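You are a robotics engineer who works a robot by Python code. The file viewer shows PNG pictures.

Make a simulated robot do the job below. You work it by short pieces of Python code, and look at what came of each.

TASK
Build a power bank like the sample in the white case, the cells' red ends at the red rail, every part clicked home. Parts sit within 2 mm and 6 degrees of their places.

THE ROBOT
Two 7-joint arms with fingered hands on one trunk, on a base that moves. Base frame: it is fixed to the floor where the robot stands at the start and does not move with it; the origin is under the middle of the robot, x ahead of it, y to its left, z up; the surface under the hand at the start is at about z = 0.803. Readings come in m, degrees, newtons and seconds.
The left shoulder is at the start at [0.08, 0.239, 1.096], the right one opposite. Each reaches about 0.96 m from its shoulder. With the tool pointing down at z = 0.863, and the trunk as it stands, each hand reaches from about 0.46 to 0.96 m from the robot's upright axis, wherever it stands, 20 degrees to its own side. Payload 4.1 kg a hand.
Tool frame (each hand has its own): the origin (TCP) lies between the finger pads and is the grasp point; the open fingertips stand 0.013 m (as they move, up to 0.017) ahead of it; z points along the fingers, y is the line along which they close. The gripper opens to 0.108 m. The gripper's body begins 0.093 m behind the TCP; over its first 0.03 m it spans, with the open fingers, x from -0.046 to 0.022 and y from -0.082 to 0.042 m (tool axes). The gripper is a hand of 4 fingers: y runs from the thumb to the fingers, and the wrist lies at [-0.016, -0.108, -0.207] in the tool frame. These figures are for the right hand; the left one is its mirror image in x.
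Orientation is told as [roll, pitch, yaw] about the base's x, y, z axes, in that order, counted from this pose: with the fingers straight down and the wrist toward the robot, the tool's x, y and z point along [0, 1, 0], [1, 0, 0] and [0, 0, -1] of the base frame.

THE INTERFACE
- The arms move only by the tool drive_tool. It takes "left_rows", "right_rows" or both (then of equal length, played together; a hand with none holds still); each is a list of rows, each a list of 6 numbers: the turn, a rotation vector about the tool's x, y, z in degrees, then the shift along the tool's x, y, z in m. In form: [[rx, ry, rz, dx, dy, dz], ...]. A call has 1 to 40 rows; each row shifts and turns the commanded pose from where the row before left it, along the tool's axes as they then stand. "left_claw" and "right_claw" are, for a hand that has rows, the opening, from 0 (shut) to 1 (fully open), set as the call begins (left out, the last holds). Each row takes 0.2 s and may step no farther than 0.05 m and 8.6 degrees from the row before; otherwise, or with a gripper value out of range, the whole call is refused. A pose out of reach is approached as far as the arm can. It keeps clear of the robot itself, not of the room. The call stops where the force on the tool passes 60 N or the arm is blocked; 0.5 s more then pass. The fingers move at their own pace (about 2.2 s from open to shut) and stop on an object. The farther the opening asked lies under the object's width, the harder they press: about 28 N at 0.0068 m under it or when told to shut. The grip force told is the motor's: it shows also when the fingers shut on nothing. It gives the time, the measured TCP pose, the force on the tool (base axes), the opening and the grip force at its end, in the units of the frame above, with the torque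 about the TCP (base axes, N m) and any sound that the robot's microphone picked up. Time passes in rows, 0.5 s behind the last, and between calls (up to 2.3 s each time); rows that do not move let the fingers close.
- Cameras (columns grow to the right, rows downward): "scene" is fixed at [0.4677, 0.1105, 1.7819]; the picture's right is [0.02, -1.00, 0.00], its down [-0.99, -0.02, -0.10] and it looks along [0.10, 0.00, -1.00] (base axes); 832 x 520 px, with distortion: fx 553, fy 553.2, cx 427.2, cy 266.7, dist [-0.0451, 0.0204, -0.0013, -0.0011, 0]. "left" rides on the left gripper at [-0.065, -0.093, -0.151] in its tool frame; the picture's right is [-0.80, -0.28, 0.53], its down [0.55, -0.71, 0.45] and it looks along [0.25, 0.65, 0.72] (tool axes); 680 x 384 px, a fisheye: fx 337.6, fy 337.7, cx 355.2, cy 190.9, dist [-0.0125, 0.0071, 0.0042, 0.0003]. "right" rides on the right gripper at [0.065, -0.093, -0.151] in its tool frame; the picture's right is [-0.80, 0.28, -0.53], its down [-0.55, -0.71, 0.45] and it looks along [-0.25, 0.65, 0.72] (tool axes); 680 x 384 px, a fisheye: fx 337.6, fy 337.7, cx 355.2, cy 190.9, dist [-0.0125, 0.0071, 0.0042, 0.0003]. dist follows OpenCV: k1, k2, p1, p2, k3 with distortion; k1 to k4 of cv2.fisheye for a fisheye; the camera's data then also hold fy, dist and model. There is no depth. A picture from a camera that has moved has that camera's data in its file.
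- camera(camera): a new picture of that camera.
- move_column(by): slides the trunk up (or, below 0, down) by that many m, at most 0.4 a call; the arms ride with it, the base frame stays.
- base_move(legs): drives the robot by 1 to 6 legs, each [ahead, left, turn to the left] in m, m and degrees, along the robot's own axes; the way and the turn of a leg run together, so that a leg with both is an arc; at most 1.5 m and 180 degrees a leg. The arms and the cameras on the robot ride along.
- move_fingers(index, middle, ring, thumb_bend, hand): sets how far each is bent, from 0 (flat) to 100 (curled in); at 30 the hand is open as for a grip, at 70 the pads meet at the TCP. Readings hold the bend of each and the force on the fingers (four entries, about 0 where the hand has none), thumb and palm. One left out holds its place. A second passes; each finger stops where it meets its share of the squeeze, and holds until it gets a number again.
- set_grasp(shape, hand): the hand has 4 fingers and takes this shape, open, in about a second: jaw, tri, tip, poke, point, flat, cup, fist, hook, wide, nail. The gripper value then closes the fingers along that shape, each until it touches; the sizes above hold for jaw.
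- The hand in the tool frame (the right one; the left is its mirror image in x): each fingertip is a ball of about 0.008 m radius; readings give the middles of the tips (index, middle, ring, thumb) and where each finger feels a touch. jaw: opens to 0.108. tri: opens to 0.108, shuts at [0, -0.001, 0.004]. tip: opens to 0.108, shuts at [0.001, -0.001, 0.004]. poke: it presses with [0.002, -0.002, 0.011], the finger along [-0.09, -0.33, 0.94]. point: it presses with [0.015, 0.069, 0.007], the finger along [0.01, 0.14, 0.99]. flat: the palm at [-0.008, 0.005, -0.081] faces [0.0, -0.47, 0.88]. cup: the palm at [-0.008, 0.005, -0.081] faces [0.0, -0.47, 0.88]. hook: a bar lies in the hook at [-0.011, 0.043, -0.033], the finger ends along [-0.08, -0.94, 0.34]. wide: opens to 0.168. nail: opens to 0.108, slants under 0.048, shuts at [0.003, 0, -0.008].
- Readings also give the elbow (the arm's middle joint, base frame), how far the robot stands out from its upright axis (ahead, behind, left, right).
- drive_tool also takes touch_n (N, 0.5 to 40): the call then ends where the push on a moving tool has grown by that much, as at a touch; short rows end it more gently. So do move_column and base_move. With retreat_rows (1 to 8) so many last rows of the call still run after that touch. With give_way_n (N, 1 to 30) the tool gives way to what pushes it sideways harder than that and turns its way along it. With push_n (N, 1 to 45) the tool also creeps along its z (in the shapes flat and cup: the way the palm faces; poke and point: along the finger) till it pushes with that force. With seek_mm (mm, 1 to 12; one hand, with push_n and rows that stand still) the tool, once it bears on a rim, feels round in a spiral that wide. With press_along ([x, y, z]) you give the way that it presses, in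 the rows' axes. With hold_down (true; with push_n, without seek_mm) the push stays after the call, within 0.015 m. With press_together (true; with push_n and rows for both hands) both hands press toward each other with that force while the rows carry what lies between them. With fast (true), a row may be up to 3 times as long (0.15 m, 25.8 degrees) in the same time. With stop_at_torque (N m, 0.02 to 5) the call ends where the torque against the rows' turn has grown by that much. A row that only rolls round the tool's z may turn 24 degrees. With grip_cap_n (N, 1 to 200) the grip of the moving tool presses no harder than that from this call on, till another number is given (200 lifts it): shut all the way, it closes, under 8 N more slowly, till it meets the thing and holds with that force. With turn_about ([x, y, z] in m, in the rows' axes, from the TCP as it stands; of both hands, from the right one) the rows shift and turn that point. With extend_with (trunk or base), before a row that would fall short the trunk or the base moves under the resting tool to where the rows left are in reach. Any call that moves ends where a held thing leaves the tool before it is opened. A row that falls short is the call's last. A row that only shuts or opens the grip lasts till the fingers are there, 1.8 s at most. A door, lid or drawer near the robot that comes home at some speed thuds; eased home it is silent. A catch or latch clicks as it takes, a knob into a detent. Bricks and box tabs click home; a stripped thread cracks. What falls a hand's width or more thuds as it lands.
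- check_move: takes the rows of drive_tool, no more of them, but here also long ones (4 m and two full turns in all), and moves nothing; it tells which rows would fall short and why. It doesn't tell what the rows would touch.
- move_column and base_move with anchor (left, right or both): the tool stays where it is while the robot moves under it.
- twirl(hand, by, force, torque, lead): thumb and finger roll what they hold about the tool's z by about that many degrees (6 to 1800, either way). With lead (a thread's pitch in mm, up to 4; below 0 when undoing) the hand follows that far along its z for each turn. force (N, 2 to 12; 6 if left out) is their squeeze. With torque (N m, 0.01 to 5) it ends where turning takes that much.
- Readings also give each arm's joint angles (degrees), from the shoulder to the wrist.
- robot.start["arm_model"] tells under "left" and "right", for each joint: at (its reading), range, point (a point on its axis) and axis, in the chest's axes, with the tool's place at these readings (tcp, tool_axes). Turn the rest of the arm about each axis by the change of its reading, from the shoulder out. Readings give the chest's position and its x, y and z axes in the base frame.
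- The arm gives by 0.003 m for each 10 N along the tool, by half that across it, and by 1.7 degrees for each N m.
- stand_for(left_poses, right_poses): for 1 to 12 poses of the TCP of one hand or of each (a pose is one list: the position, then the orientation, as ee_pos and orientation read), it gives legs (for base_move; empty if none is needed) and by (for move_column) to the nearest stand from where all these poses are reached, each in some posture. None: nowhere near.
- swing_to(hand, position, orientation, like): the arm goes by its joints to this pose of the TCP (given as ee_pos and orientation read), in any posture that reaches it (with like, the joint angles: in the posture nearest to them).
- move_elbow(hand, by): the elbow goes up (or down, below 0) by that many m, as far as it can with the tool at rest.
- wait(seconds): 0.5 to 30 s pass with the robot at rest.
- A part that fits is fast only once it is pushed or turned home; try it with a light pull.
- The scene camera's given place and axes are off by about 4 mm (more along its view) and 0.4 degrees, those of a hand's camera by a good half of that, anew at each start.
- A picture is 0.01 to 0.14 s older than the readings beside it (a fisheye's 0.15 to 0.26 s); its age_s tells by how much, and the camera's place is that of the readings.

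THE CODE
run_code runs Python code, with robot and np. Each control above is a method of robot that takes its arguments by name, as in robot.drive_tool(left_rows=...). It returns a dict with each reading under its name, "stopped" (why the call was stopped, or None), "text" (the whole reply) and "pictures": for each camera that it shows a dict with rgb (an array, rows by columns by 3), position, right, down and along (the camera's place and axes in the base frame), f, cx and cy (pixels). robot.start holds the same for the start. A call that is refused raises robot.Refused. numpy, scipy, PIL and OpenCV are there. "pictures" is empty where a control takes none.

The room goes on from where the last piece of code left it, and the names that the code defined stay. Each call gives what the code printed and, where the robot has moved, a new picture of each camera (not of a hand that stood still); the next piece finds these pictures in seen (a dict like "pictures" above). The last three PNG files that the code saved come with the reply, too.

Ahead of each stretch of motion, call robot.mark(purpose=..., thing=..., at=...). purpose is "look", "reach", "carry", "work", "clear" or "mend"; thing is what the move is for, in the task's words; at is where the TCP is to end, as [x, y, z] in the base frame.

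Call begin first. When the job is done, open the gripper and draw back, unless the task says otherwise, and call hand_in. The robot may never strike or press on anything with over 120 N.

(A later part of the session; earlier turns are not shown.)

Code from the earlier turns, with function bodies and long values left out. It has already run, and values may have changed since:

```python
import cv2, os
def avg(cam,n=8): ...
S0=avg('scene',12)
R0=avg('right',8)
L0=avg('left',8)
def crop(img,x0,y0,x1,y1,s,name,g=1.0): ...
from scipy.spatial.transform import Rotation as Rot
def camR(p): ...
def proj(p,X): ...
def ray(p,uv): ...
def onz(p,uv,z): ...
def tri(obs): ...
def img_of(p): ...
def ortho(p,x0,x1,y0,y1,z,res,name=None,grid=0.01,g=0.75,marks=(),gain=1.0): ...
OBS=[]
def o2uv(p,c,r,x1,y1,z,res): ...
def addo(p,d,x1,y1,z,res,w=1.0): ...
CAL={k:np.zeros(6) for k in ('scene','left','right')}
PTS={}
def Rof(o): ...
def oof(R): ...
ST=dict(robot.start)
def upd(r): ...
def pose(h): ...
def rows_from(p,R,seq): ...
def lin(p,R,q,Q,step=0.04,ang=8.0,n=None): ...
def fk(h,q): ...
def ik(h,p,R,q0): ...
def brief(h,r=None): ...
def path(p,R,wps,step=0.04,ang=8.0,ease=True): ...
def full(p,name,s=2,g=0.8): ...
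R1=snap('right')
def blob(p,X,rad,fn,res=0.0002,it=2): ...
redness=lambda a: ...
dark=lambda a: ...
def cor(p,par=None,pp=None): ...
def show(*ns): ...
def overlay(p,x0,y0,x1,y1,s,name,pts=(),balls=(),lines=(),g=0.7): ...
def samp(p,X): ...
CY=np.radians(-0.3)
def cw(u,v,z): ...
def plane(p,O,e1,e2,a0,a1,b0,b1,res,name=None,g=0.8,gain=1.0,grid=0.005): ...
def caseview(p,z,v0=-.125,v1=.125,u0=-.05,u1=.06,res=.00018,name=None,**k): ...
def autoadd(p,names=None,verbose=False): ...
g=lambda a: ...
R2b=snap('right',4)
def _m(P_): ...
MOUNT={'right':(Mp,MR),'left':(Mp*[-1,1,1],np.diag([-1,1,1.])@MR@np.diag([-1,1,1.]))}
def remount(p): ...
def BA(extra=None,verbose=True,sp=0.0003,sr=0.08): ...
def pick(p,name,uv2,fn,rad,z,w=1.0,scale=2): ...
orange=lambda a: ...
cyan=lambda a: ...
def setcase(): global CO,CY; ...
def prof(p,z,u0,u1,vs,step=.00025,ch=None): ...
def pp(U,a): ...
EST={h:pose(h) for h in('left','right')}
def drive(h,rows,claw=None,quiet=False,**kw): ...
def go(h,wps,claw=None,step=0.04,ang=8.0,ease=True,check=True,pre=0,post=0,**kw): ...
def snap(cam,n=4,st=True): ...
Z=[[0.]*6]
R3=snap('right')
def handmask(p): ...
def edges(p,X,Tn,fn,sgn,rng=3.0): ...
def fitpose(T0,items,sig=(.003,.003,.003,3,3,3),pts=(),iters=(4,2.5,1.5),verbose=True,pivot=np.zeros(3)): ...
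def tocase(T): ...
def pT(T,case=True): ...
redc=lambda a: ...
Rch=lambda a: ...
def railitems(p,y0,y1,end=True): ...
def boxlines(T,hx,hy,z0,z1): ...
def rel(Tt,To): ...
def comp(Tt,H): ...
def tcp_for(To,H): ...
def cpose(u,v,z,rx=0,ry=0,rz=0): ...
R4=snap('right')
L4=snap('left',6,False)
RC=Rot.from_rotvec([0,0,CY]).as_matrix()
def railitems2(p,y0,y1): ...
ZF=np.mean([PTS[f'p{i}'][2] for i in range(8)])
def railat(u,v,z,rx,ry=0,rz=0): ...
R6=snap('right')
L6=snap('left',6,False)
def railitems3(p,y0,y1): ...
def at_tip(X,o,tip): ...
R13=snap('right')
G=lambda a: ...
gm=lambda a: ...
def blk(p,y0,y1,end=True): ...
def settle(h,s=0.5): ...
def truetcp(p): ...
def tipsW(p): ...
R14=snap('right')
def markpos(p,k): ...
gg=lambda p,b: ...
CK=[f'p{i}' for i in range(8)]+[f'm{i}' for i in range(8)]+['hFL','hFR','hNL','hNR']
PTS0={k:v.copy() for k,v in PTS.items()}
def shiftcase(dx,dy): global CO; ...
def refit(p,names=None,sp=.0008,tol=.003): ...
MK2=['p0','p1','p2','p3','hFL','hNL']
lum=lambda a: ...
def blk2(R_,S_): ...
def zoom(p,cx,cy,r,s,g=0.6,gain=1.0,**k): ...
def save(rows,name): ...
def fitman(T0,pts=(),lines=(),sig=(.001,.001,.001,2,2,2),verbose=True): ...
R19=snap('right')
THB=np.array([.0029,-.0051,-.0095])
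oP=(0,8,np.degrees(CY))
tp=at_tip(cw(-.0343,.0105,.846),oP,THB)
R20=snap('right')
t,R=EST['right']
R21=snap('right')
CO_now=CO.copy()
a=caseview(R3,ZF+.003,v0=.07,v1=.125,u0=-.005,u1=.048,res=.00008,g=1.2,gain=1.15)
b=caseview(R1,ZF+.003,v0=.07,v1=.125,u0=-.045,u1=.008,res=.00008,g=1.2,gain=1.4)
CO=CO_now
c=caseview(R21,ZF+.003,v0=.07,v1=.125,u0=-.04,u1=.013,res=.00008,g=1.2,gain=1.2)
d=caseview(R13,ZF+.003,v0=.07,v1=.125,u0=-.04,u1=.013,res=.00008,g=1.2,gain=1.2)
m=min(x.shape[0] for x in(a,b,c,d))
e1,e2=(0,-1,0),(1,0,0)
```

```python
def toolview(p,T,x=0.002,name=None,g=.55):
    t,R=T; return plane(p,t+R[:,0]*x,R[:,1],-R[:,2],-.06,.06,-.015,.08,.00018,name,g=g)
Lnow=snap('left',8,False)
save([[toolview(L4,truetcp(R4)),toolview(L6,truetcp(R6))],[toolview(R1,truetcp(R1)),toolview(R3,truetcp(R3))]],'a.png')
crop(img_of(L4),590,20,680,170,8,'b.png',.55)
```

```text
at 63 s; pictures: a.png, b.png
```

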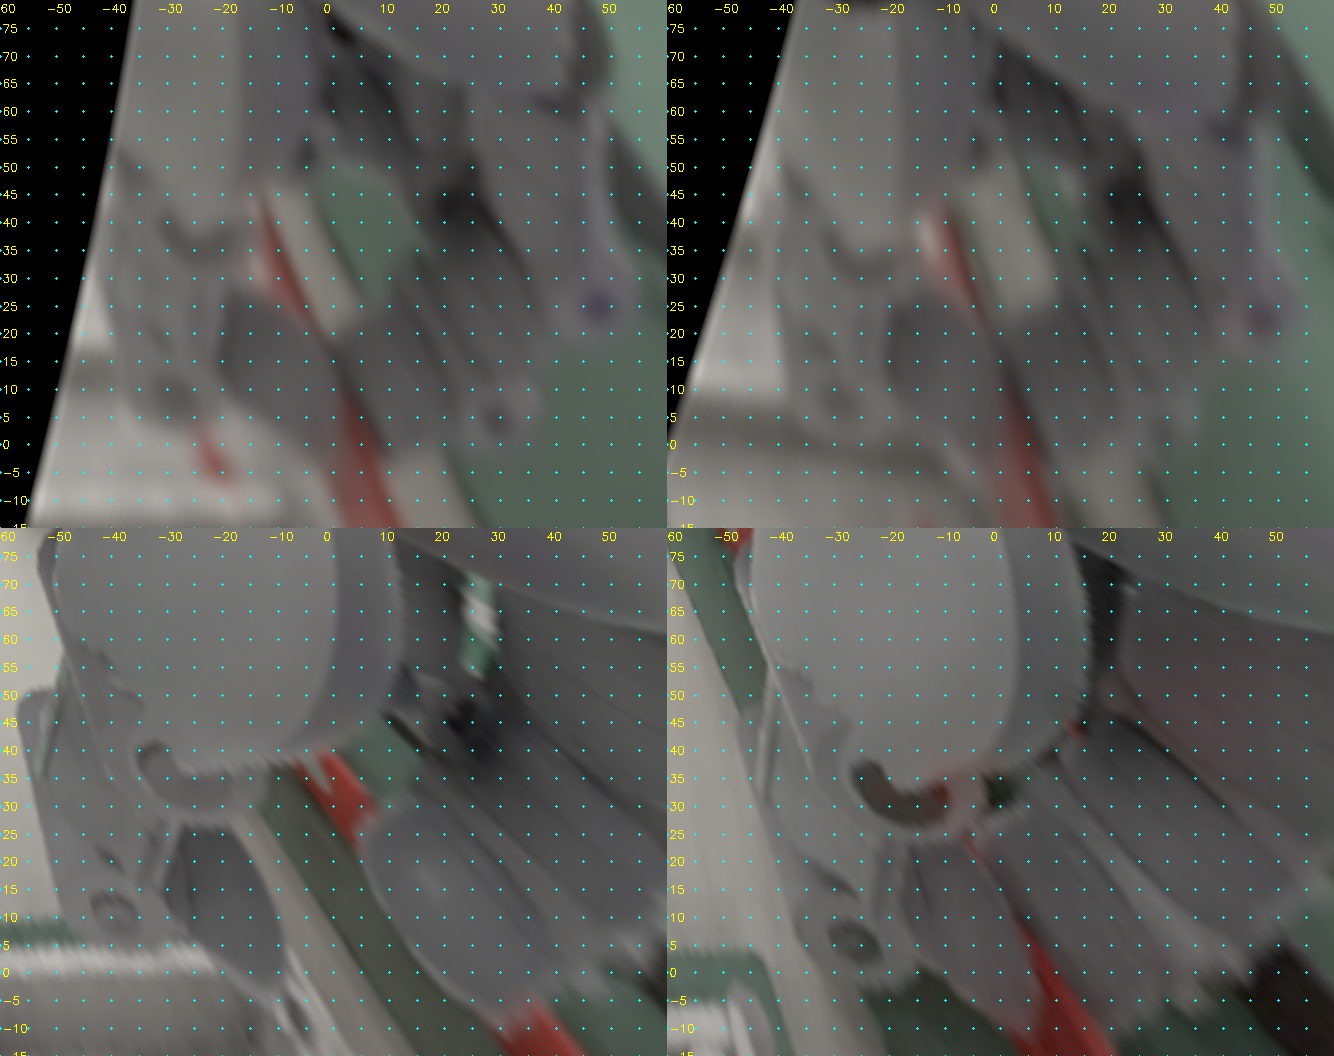

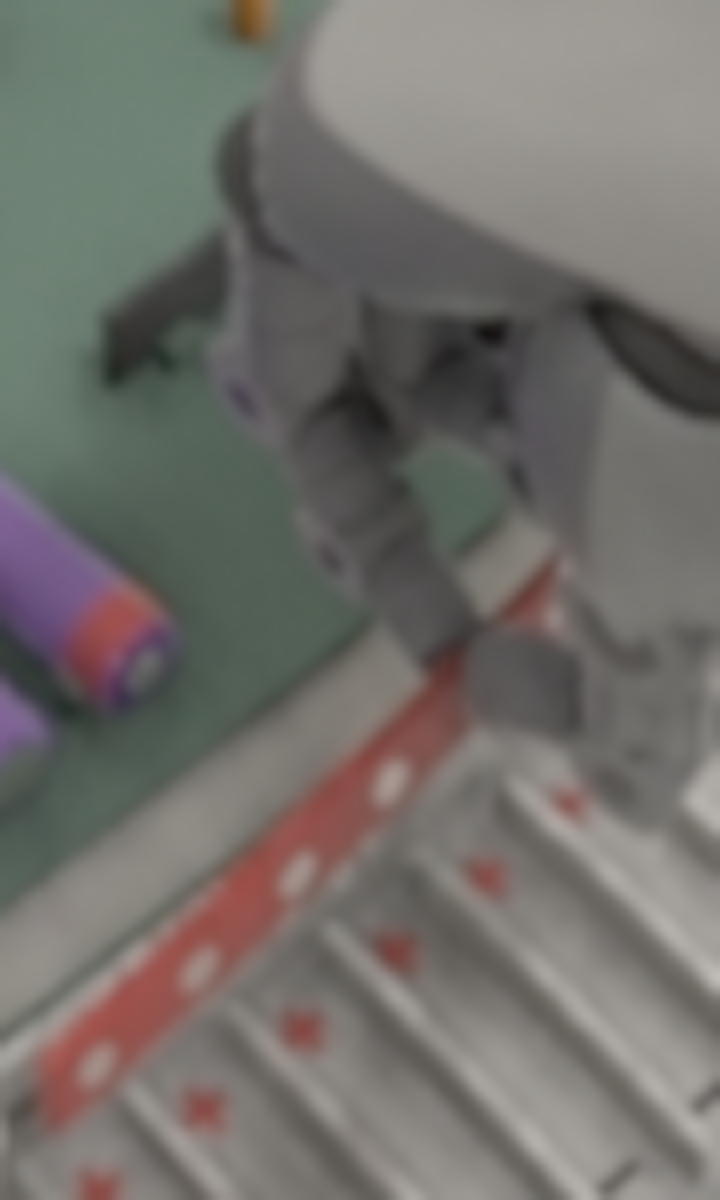

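```python
EST['right']=truetcp(R21); t,R=EST['right']
gB=np.array([.7570,-.0835,.817]); oB=np.array([0,0,5.3])
robot.mark(purpose='reach',thing='board',at=[float(a) for a in gB])
r=go('right',[(t+[0,0,.02],oof(R)),((.61,.075,.885),(0,3,0))],step=0.035)
r=upd(robot.set_grasp(shape='tip',hand='right')); brief('right',r)
Lt=snap('left',6,False); Rt=snap('right',4,False)
r=go('right',[(gB+[-.01,.005,.05],oB),(gB+[0,0,.04],oB)],claw=0.5)
R22=snap('right'); brief('right'); print(R22['tips'],EST['right'][0])
full(R22,'a.png',g=.65)
plane(R22,(0,0,.807),(0,-1,0),(1,0,0),.02,.11,.715,.795,.00008,'b.png',g=.6)
crop(img_of(Lt),540,0,680,170,7,'c.png',.55)
```

```text
t=64.3 right pos [609.1  74.1 883.8] ori [0.0, 3.1, 0.3] F [0.6, -0.8, -0.1] T [0.03, 0.01, -0.02] w 0.0001 grip 14.8 ff [0.0, 0.2, 0.0, 0.0, 0.1, 0.1] stopped None
   | right joints allow a turn about the tool's z of: [120.0, -50.0]
t=65.2 right pos [609.7  76.3 884.5] ori [0.0, 3.1, 0.3] F [-0.4, -0.4, -0.1] T [0.01, 0.02, -0.02] w 0.1031 grip 0.1 ff [0.0, 0.1, 0.0, 0.0, 0.0, 0.1] stopped None
t=67.2 right pos [756.8 -83.4 855.6] ori [0.2, 0.3, 5.4] F [-0.1, -0.5, 0.8] T [-0.02, -0.02, -0.02] w 0.053 grip 0.1 ff [0.1, 0.0, 0.0, 0.0, 0.1, 0.1] stopped None
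   | right joints allow a turn about the tool's z of: [100.0, -20.0]
t=67.7 right pos [756.6 -83.2 855.8] ori [0.2, 0.2, 5.4] F [-0.3, -0.5, -0.2] T [-0.01, 0.02, 0.01] w 0.0526 grip 0.1 ff [0.0, 0.0, 0.0, 0.0, 0.0, 0.0] stopped None
[[ 0.      0.0344  0.0035]
 [-0.0091 -0.0043 -0.0505]
 [-0.0275 -0.0075 -0.0598]
 [-0.0029 -0.0336  0.003 ]] [ 0.757  -0.0835  0.857 ]
at 68 s; pictures: scene, right, a.png, b.png, c.png
```

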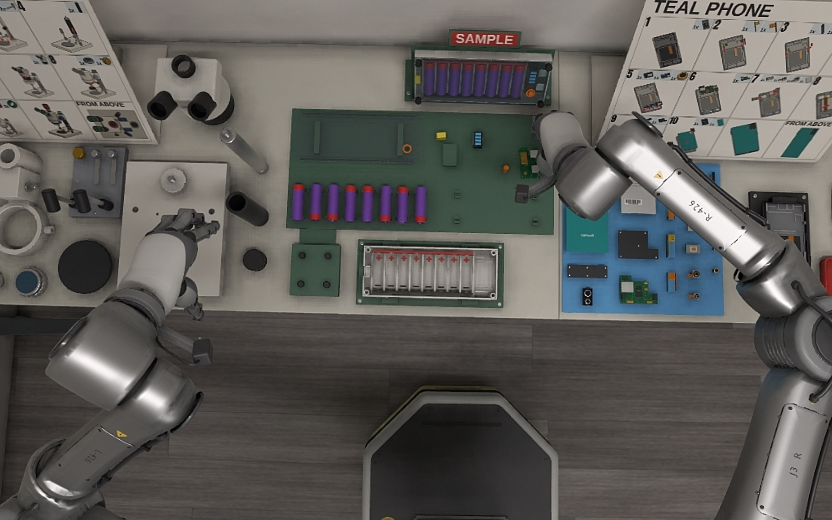

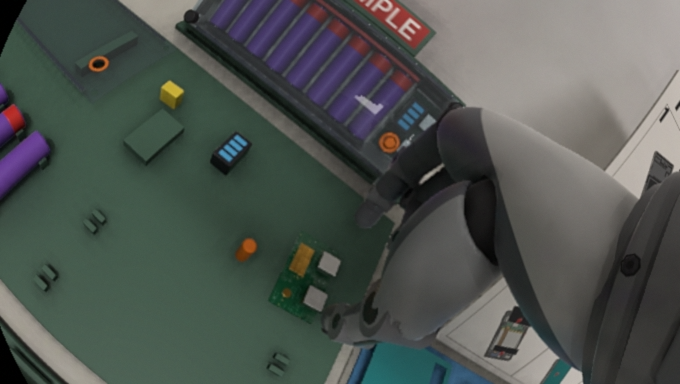

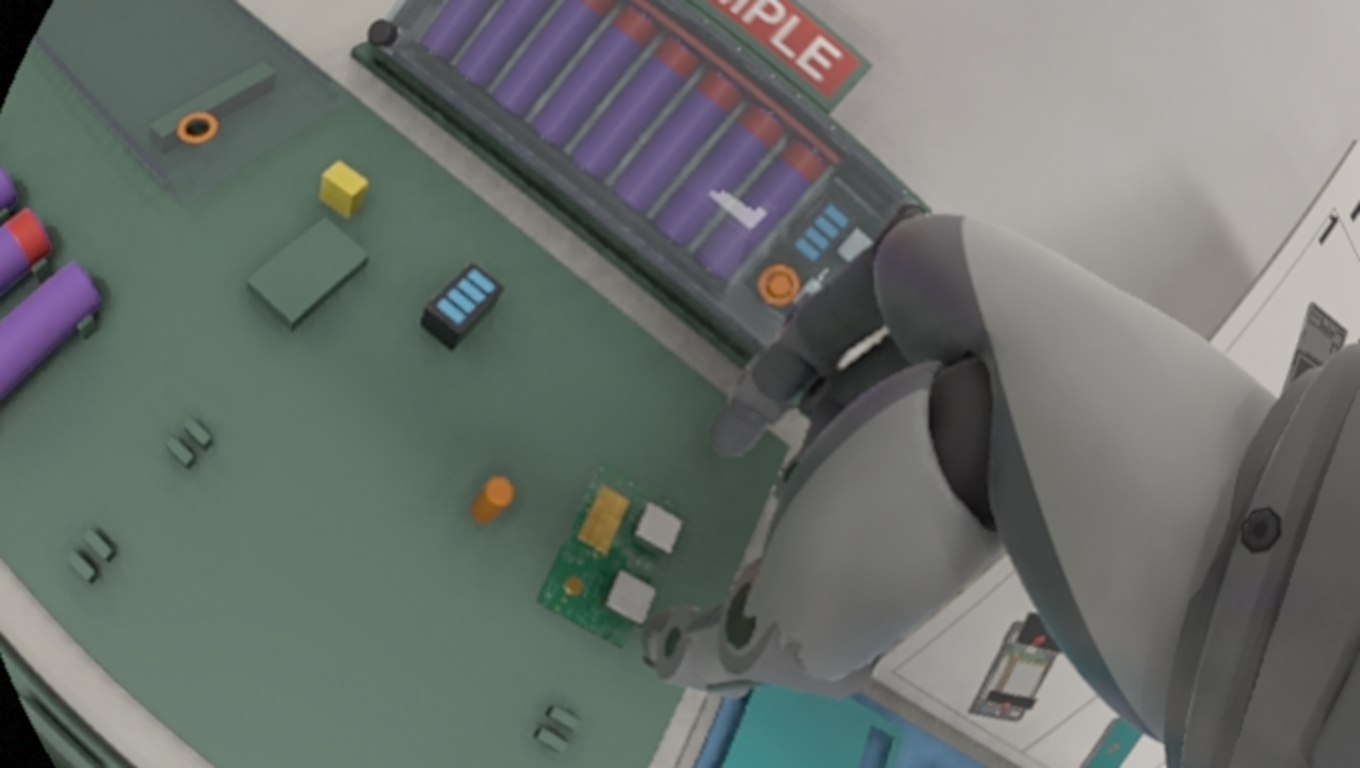

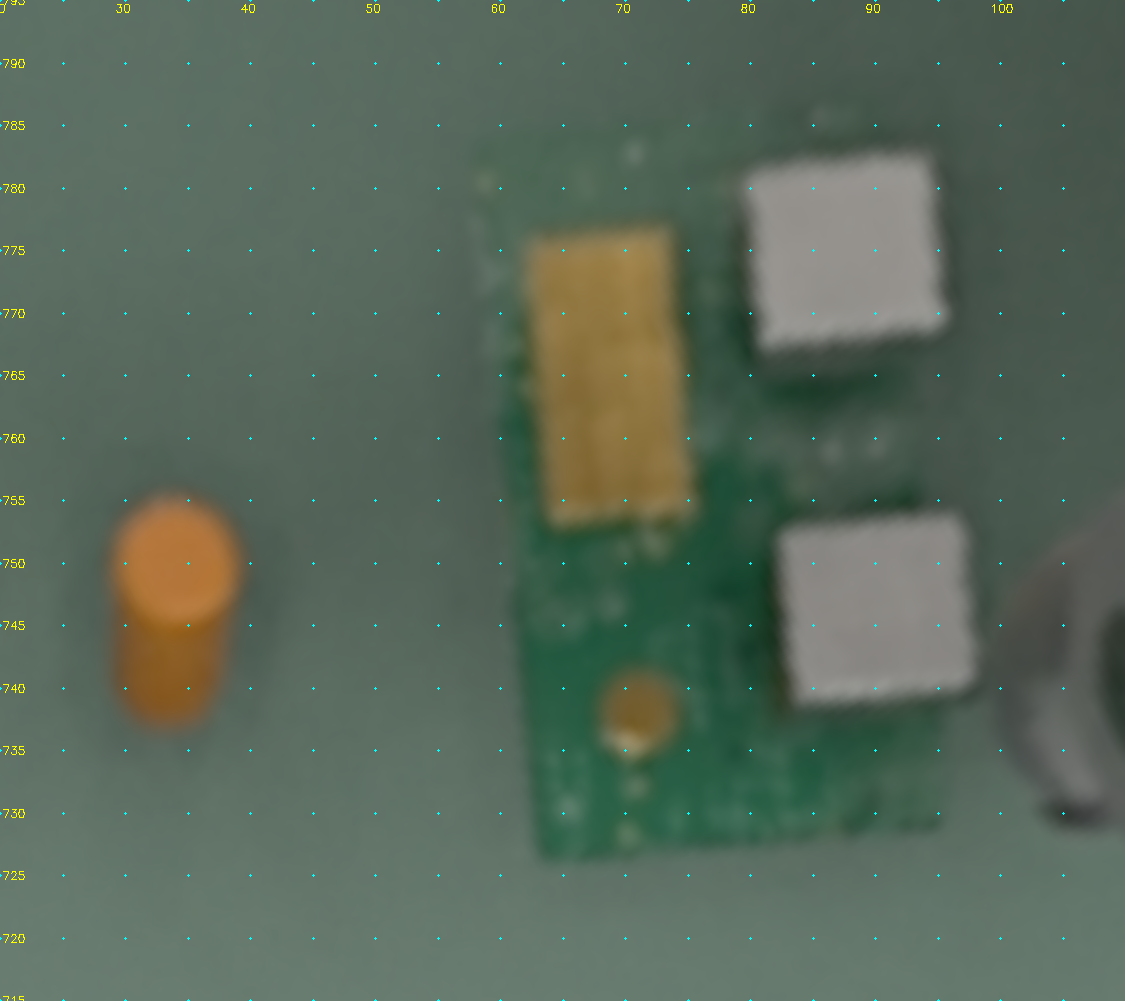

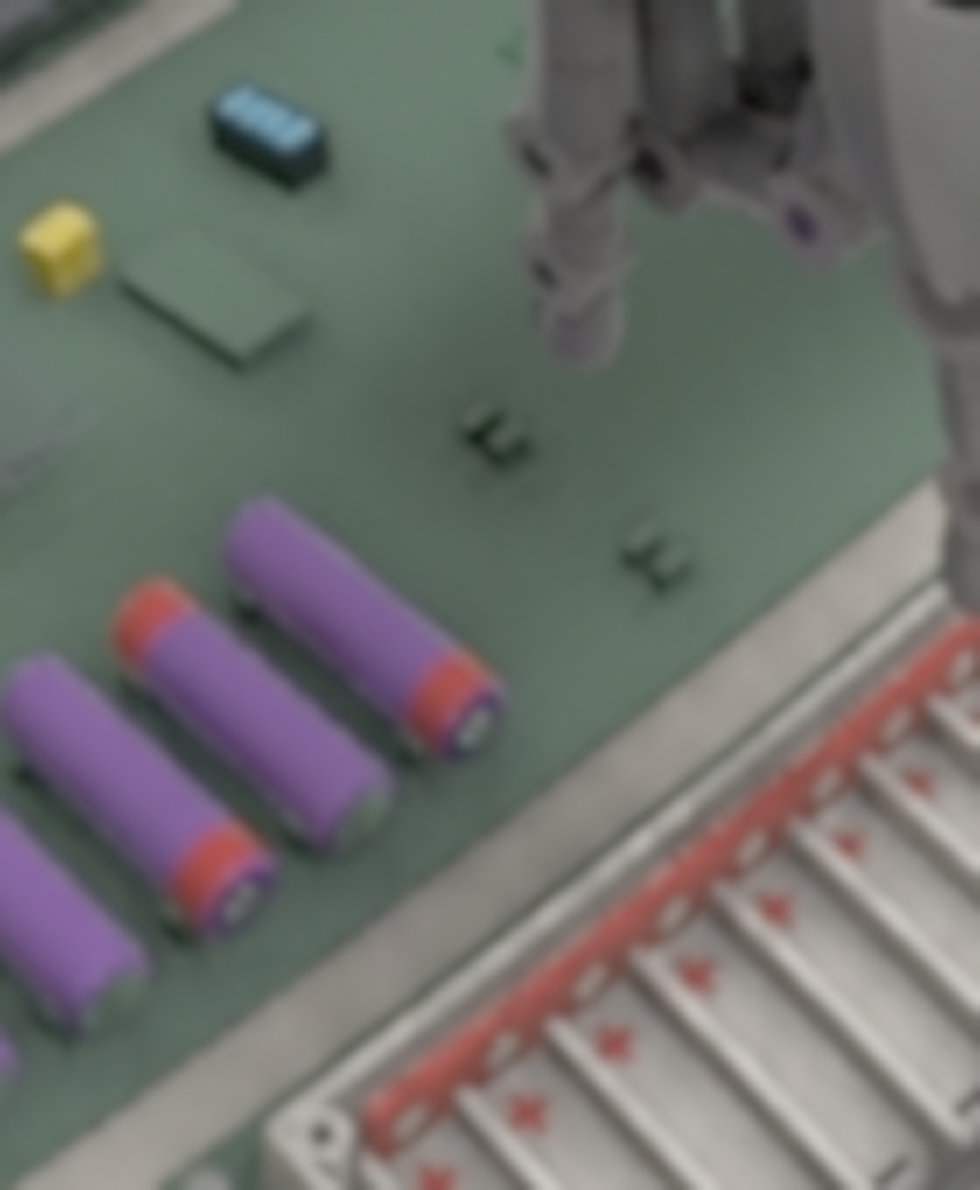

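```python
def wpose(x,y,z,rz=0,rx=0,ry=0): return np.array([x,y,z]),Rot.from_euler('xyz',[rx,ry,rz],degrees=True).as_matrix()
TB=wpose(.75625,-.0767,.807,4.8)   # origin: middle of the board's top face
EST['right']=(0.5*(EST['right'][0]+R22['tcp'][0]),EST['right'][1])
Rg=TB[1]@Rot.from_euler('x',-18,degrees=True).as_matrix()@Rof([0,0,-2.2]); og=oof(Rg)
mid=np.array([-.0013,.0004,.0033])
gB=TB[0]+TB[1]@[0,-.0062,.0084]-Rg@mid; print(gB,og)
r=go('right',[(gB+[0,0,.012],og),(gB+[0,0,.005],og)],step=0.015,ang=8,claw=0.47)
r=go('right',[(gB,og)],step=0.0025,ease=False,touch_n=4)
r=drive('right',Z,claw=0,grip_cap_n=8)
R23=snap('right'); brief('right'); print(R23['tips'],[TB[1].T@(x-TB[0])*1000 for x in tipsW(R23)[[0,3]]])
def boardlines(T):
    t,R=T; L=boxlines(T,.0288,.0162,-.0016,0)
    for u in(-.014,.014): L+=boxlines((t+R@[u,-.0096,0],R),.007,.007,.007,.007)
    return L+boxlines((t+R@[.0094,.0074,0],R),.01175,.00575,.0005,.0005)
overlay(R23,260,170,440,350,7,'a.png',lines=boardlines(TB),g=.55)
```

```text
[ 0.7562 -0.0806  0.8181] [-17.9876  -0.6797   2.7076]
t=69.0 right pos [756.  -81.4 821.2] ori [-17.8, -0.3, 3.0] F [-0.2, -0.3, 0.5] T [0.0, -0.01, 0.02] w 0.0524 grip 0.1 ff [0.1, 0.0, 0.1, 0.1, 0.1, 0.0] stopped None
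   | right joints allow a turn about the tool's z of: [80.0, -30.0]
t=69.9 right pos [756.3 -80.  816.1] ori [-17.8, -0.3, 3.0] F [0.8, 0.0, -0.2] T [0.0, -0.03, -0.02] w 0.0524 grip 0.1 ff [0.0, 0.0, 0.0, 0.1, 0.0, 0.0] stopped None
   | right joints allow a turn about the tool's z of: [80.0, -30.0]
t=71.4 right pos [756.5 -80.1 819.5] ori [-17.8, -0.5, 3.0] F [-0.2, 0.5, 6.1] T [-0.03, -0.01, -0.07] w 0.0341 grip 7.0 ff [3.8, 0.0, 0.0, 0.0, 2.8, 0.1] stopped None
   | right joints allow a turn about the tool's z of: [80.0, -30.0]
t=71.9 right pos [757.4 -79.6 821. ] ori [-17.8, -0.5, 3.0] F [-0.1, -0.9, 6.1] T [-0.01, 0.02, -0.03] w 0.0279 grip 7.9 ff [6.0, 0.0, 0.1, 0.0, 5.5, 0.1] stopped None
[[ 0.0016  0.0184  0.0037]
 [-0.0091 -0.004  -0.0611]
 [-0.0275 -0.006  -0.0687]
 [-0.0011 -0.0213  0.002 ]] [array([19.3408, -3.173 , 10.1487]), array([-20.4238,  -3.9754,  12.2462])]
at 72 s; pictures: scene, right, a.png
```

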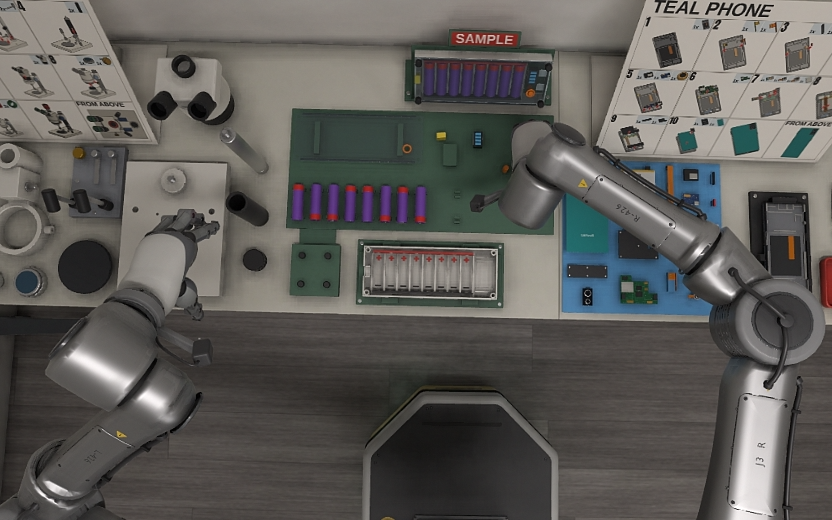

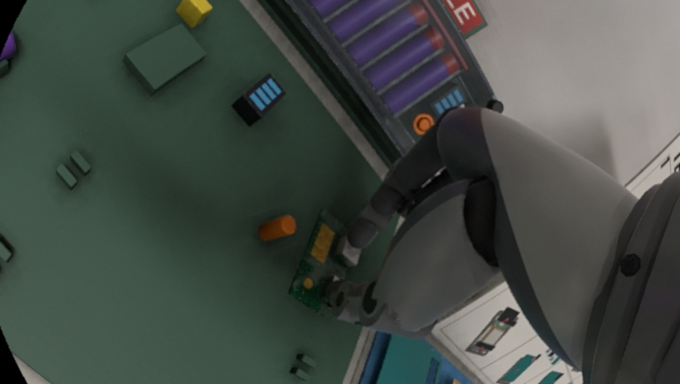

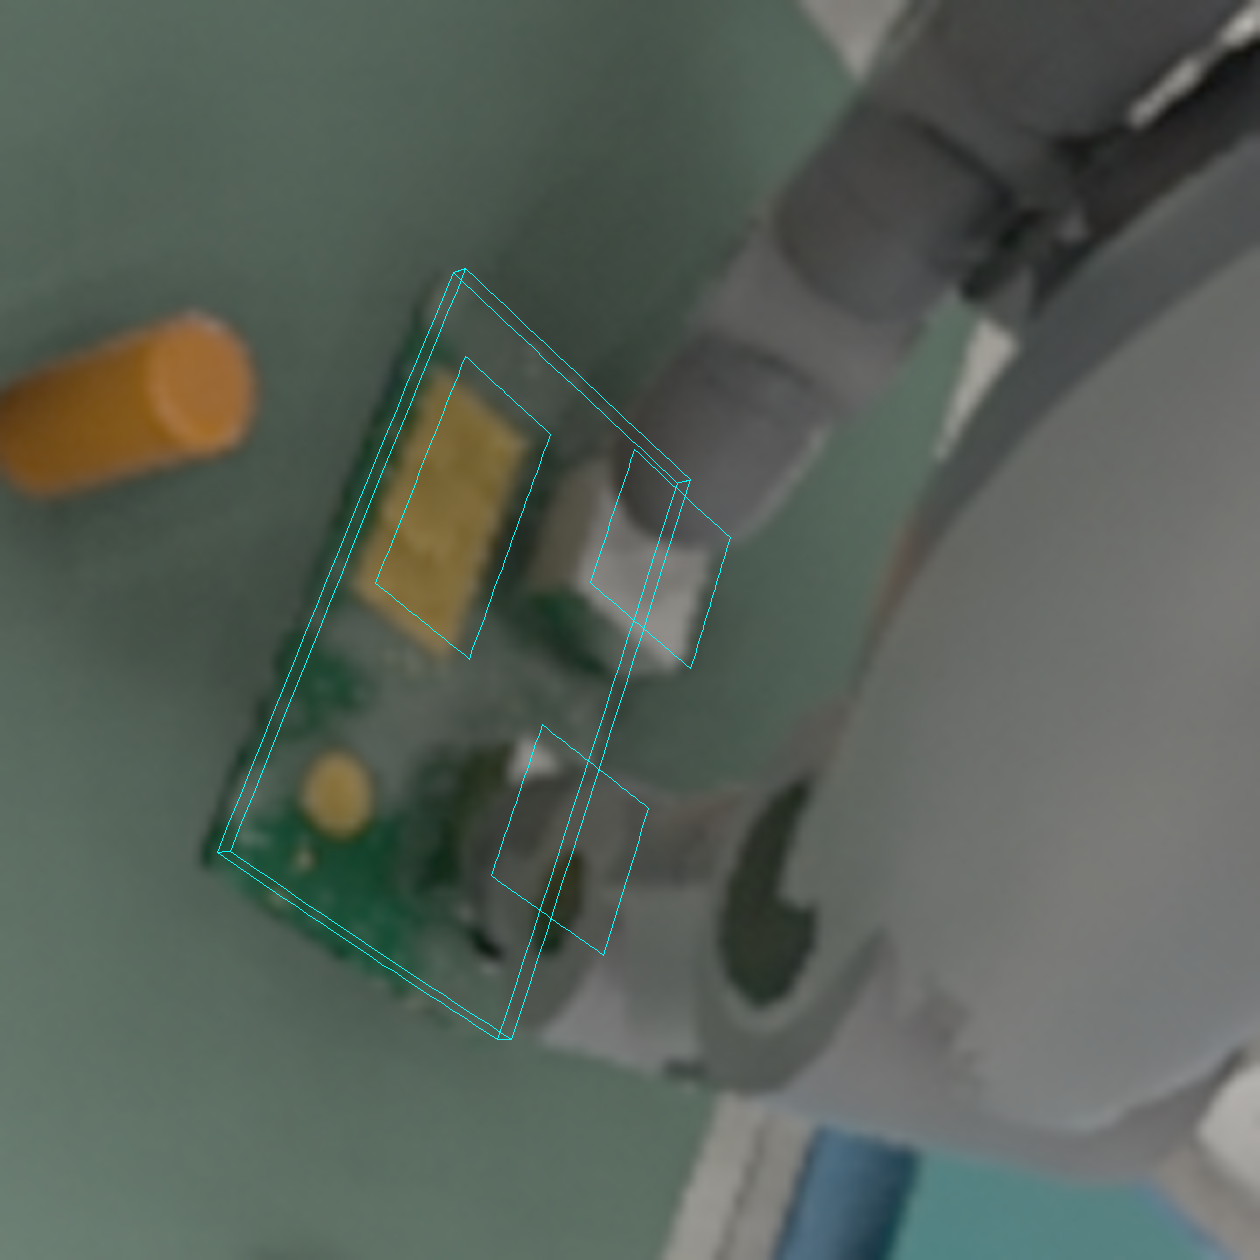

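```python
def toolcam(p,par):
    q=dict(p); m,M=MOUNT[p['cam']]; q['position']=m+M.T@par[3:]; q['right'],q['down'],q['along']=Rot.from_rotvec(par[:3]).as_matrix()@M; return q
def balls_img(p,cx,cy,pars,r=22,s=15):
    a=zoom(p,cx,cy,r,s,g=.5); x0,y0=int(cx-r),int(cy-r)
    for par,col in zip(pars,((0,255,0),(255,0,255))):
        q=toolcam(p,par)
        for X in p['tips'][[0,3]]:
            v=X-q['position']; v/=np.linalg.norm(v); e1=np.cross(v,[0,0,1.]); e1/=np.linalg.norm(e1); e2=np.cross(v,e1); t=np.linspace(0,2*np.pi,60)[:,None]
            cv2.polylines(a,[np.round((proj(q,X+.008*(np.cos(t)*e1+np.sin(t)*e2))-[x0,y0]+.5)*s-.5).astype(np.int32)],True,col,1)
    return a
pars=(CAL['right'],np.zeros(6)); print(MOUNT['right'][1].T@CAL['right'][3:],MOUNT['left'][1].T@CAL['left'][3:])
save([[balls_img(R22,370,215,pars),balls_img(R2b,368,228,pars)],[balls_img(R22,338,320,pars),balls_img(R2b,350,282,pars)]],'a.png')
for k,fn,rad in(('btn',lambda a:a[...,0]+a[...,1],.0065),('gauge',cyan,.016)):
    for P_ in(R22,R23): print(k,proj(cor(P_),PTS[k]),blob(P_,PTS[k],rad,fn,it=4)[0])
```

```text
[ 0.001  -0.0004 -0.0027] [-0.0004 -0.0012  0.0002]
btn [249.1236 244.0407] [248.97   245.5182]
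btn [289.7661 224.7603] [287.7504 224.6551]
gauge [231.6898 146.6301] [232.7724 147.2851]
gauge [265.2944  94.1289] [265.8166  93.1291]
at 72 s; pictures: a.png
```

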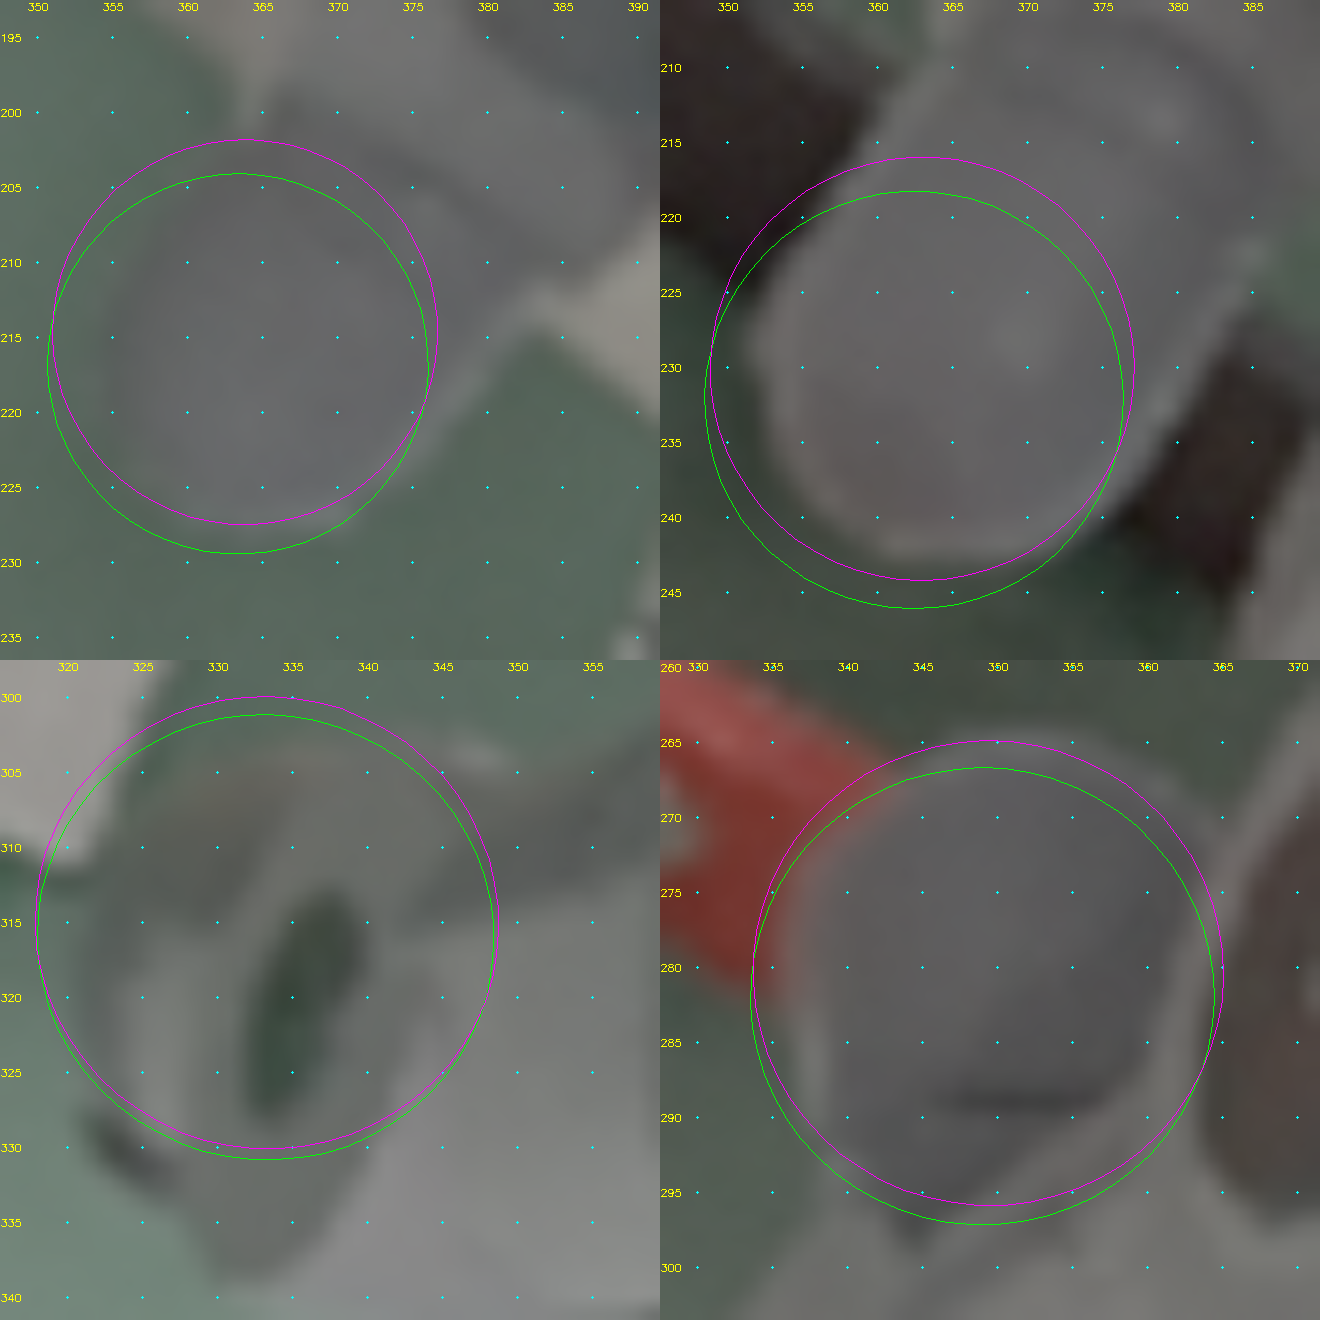

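```python
FING=[(R22,0,(364.8,214.6)),(R2b,0,(364.3,229.8)),(R2b,3,(350.5,279.8))]
for k in CK: PTS[k]=PTS0[k].copy()
for P_ in (R22,R23):
    OBS.append(('btn',P_,blob(P_,PTS['btn'],.0065,lambda a:a[...,0]+a[...,1],it=4)[0],.6))
    OBS.append(('gauge',P_,blob(P_,PTS['gauge'],.016,cyan,it=4)[0],.6))
OBS.append(('dot',R22,blob(R22,PTS['dot'],.005,orange,it=3)[0],1)); OBS.append(('dot',R23,blob(R23,PTS['dot']+[0,.001,-.002],.006,orange,it=4)[0],.5))
pick(R22,'ring',(197,128),orange,.012,.818); pick(R14,'ring',(338,102),orange,.012,.818)
OBS.append(('gauge',R14,blob(R14,PTS['gauge'],.016,cyan,it=4)[0],.6))
def extra(C,X):
    o=[(proj(toolcam(p,C[p['cam']]),p['tips'][i])-uv)/.5 for p,i,uv in FING]
    return np.concatenate(o+[[(X['mNR'][2]-.803)/.0007]])
s=BA(extra,sp=.0006,sr=.1)
print(MOUNT['right'][1].T@CAL['right'][3:],MOUNT['left'][1].T@CAL['left'][3:])
setcase(); PTS0={k:v.copy() for k,v in PTS.items()}; shiftcase(.0003,.0004); RC=Rot.from_rotvec([0,0,CY]).as_matrix()
ZF=np.mean([PTS[f'p{i}'][2] for i in range(8)]); ZT=PTS['hFL'][2]; ZS=ZF+.008; ZM=PTS['mNR'][2]
show('mFL','mNR','ring','btn','gauge','yel','dot','usb1','usb2','pin1','pin4')
plane(R22,(0,0,ZM+.0016),(0,-1,0),(1,0,0),.02,.11,.715,.795,.00008,'b.png',g=.6)
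print(truetcp(R23)[0],EST['right'][0])
```

```text
rms 0.4126134964209558
scene [ 0.13 -0.4  -0.32] [ 2.7 -1.4  2.1]
left [ 0.01  0.1  -0.14] [1.8 1.1 0. ]
right [ 0.01  0.08 -0.1 ] [-0.3 -0.1 -1.4]
  pic scene [-0.  0.  0.] [-0. -0.  0.]
  pic right [-0.04 -0.01 -0.03] [-0.1 -0.  -0.1]
  pic left [-0.01  0.01  0.03] [-0.  -0.   0.1]
  pic right [ 0.04 -0.07 -0.03] [ 0.8  0.  -1.5]
  pic right [-0.04 -0.01 -0.02] [-0.2 -0.5 -0.6]
  pic right [ 0.07 -0.01 -0.05] [-0.2  0.5 -0.1]
  pic left [ 0.04 -0.02 -0.04] [-0.1 -0.  -0.2]
  pic right [0.04 0.03 0.02] [ 0.3 -0.3  0.8]
  pic right [ 0.05  0.02 -0.02] [-0.3  0.5  0.3]
  pic right [-0.07  0.02  0.09] [ 0.4 -0.1 -0.4]
  pic right [ 0.   -0.01 -0.  ] [0.2 0.1 0.2]
[ 0.0007 -0.0009 -0.0009] [-0.0008 -0.0013  0.0015]
case [0.5515 0.0981] -0.6036550959696209 floor 0.8102721134304725 top 0.829444011195966
mFL [850.4 354.5 803.1]; mNR [ 625.1 -122.1  803.1]; ring [774.4 143.2 816.6]; btn [740.5 -33.3 824.8]; gauge [794.3  16.1 817.4]; yel [799.6  82.2 818.4]; dot [737.4 -71.3 804.2]; usb1 [770.7 -85.6 811.9]; usb2 [743.  -88.3 811.5]; pin1 [579.  322.6 821.6]; pin4 [528.4 278.3 821.6]
[ 0.7578 -0.0797  0.8206] [ 0.7562 -0.0806  0.8181]
at 72 s; pictures: b.png
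```

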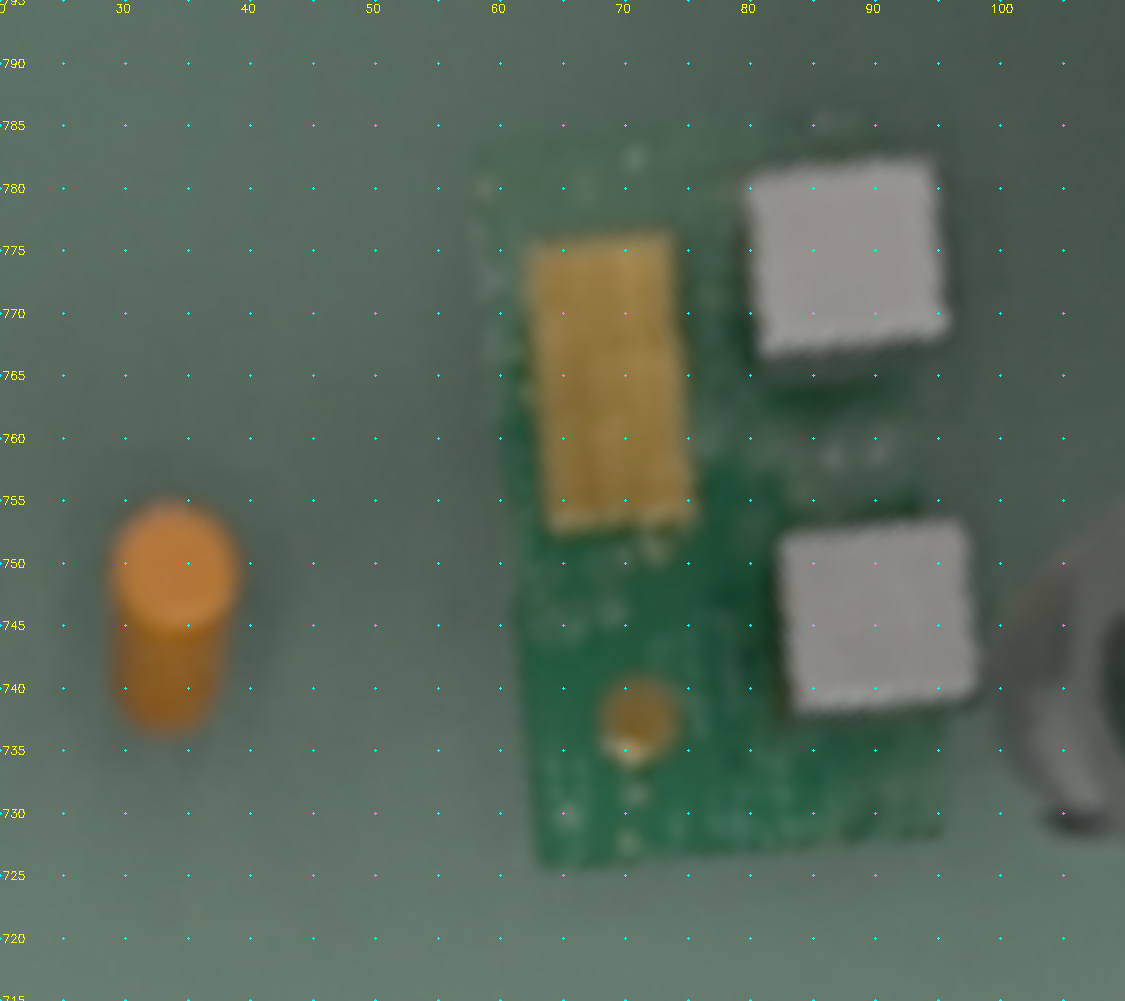

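```python
TB=wpose(.7556,-.0769,ZM+.0016,4.8)
gB=TB[0]+TB[1]@[.0003,-.0072,.0065]-Rg@mid; print(gB)
robot.mark(purpose='mend',thing='board',at=[float(a) for a in gB])
r=drive('right',Z,claw=0.47)
r=go('right',[(gB+[0,0,.002],og),(gB-[0,0,.005],og)],step=0.0012,ease=False,touch_n=3)
R24=snap('right'); brief('right'); print(R24['tips'],[TB[1].T@(x-TB[0])*1000 for x in tipsW(R24)[[0,3]]])
overlay(R24,260,170,440,350,7,'a.png',lines=boardlines(TB),g=.55)
```

```text
[ 0.756  -0.0818  0.8139]
t=73.8 right pos [756.7 -79.4 821.4] ori [-17.8, -0.4, 3.0] F [-0.4, -0.2, -0.6] T [-0.01, 0.0, -0.02] w 0.0502 grip 0.0 ff [0.0, 0.0, 0.0, 0.0, 0.0, 0.0] stopped None
   | right joints allow a turn about the tool's z of: [80.0, -30.0]
t=75.2 right pos [756.7 -81.6 816.3] ori [-17.8, -0.4, 3.0] F [-1.2, 0.4, 0.5] T [-0.02, -0.01, 0.01] w 0.0504 grip 0.1 ff [0.5, 0.1, 0.0, 0.0, 0.1, 0.1] stopped stopped in row 5 (right hand): the force on the tool changed by as much as was asked; the commanded pose now lies on the row's line, as far along as the tool got
   | right joints allow a turn about the tool's z of: [80.0, -30.0]
   | stopped in row 5 (right hand): the force on the tool changed by as much as was asked; the commanded pose now lies on the row's line, as far along as the tool got
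t=75.7 right pos [757.3 -81.5 816.4] ori [-17.8, -0.4, 3.0] F [-0.1, -0.4, 1.9] T [-0.01, -0.06, -0.08] w 0.0493 grip 0.0 ff [2.0, 0.1, 0.0, 0.0, 0.0, 0.0] stopped None
[[ 0.0004  0.0332  0.0052]
 [-0.0089 -0.004  -0.0511]
 [-0.0263 -0.0065 -0.0598]
 [-0.0036 -0.0337  0.0037]] [array([34.4894, -6.9782,  6.8794]), array([-32.4997,  -8.2246,   9.0633])]
at 76 s; pictures: scene, right, a.png
```

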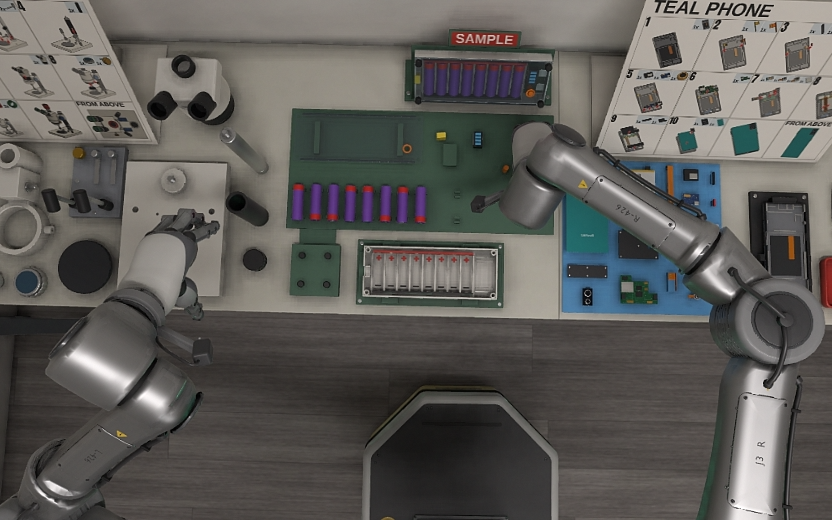

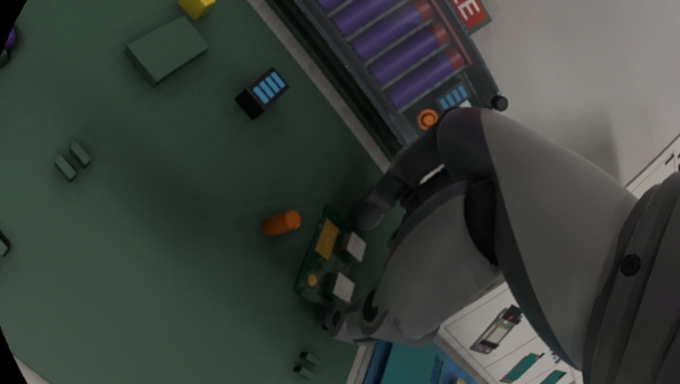

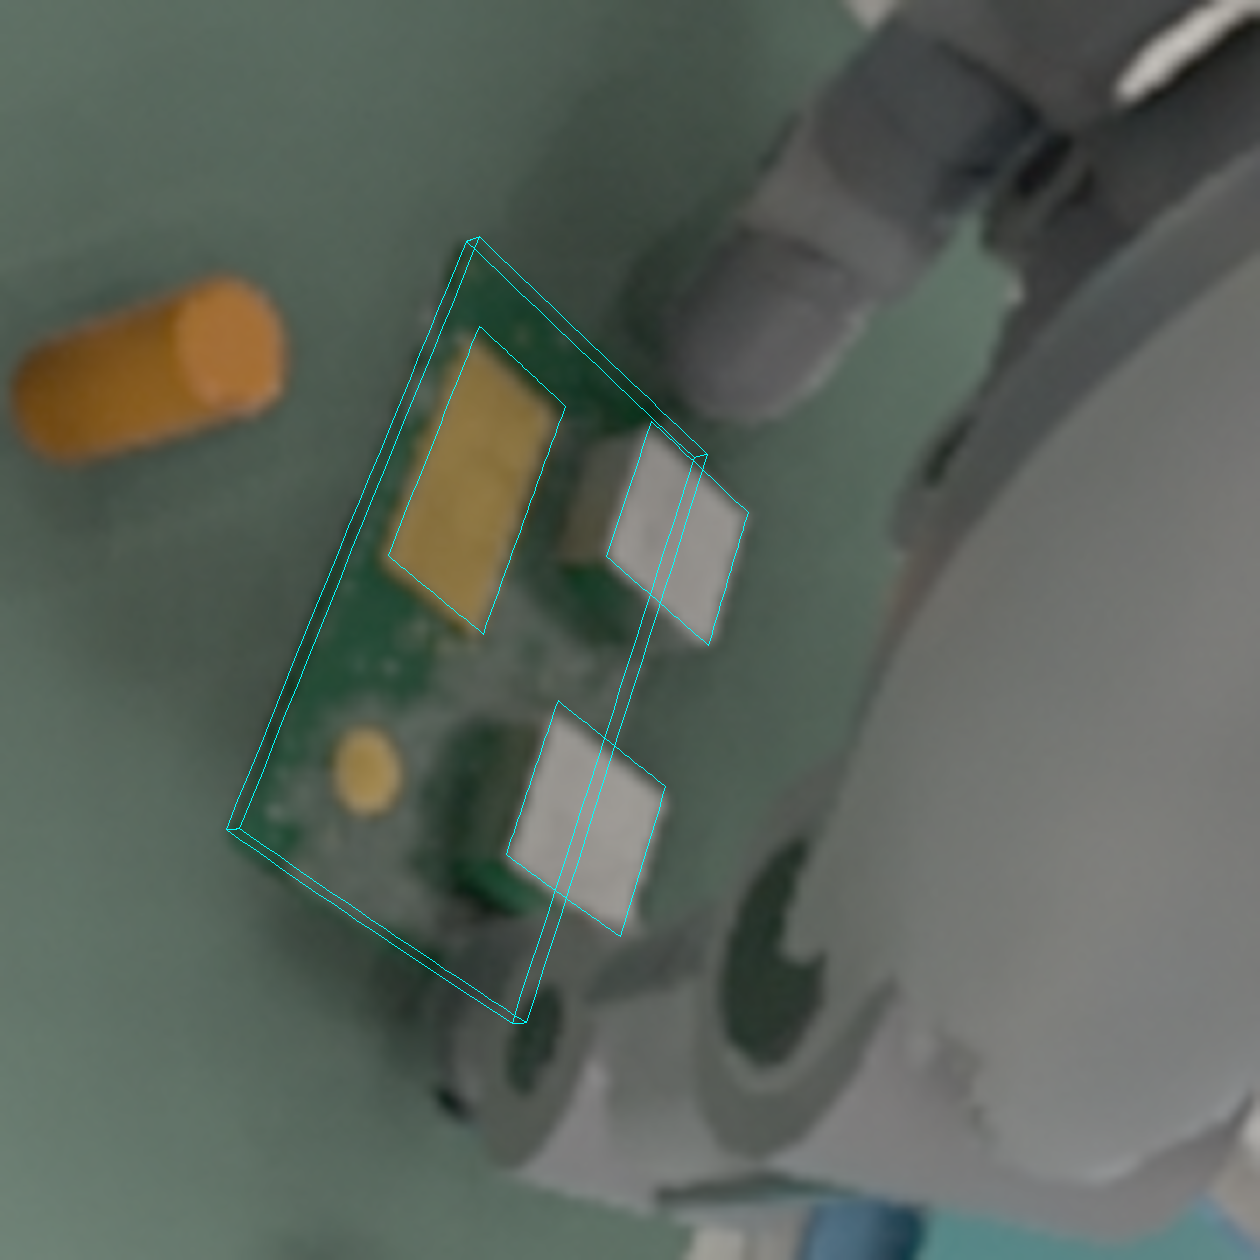

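```python
t,R=EST['right']
og2=oof(Rot.from_rotvec(TB[1]@np.radians([0,-1.1,0])).as_matrix()@R)
r=go('right',[(t+[-.0006,0,-.0007],og2)],step=0.002,ease=False,claw=0,grip_cap_n=6,post=3)
R25=snap('right'); brief('right'); print(R25['tips'],[TB[1].T@(x-TB[0])*1000 for x in tipsW(R25)[[0,3]]])
overlay(R25,260,170,440,350,7,'a.png',lines=boardlines(TB),g=.55)
```

```text
t=77.0 right pos [756.  -82.7 816.8] ori [-17.9, -1.5, 2.9] F [-1.0, 0.3, 3.3] T [0.0, 0.0, 0.01] w 0.0385 grip 6.1 ff [5.0, 0.0, 0.1, 0.0, 6.4, 0.0] stopped None
   | right joints allow a turn about the tool's z of: [80.0, -30.0]
t=77.5 right pos [756.2 -82.6 816.8] ori [-17.9, -1.5, 2.9] F [-0.4, -0.4, 4.4] T [0.0, 0.04, -0.03] w 0.0381 grip 6.7 ff [5.0, 0.0, 0.0, 0.0, 7.8, 0.0] stopped None
[[ 0.0001  0.0246  0.004 ]
 [-0.0085 -0.0048 -0.059 ]
 [-0.0267 -0.0064 -0.0684]
 [-0.0018 -0.0301  0.0025]] [array([24.7618, -7.6825,  8.929 ]), array([-29.9867,  -7.2141,   9.5078])]
at 78 s; pictures: scene, right, a.png
```

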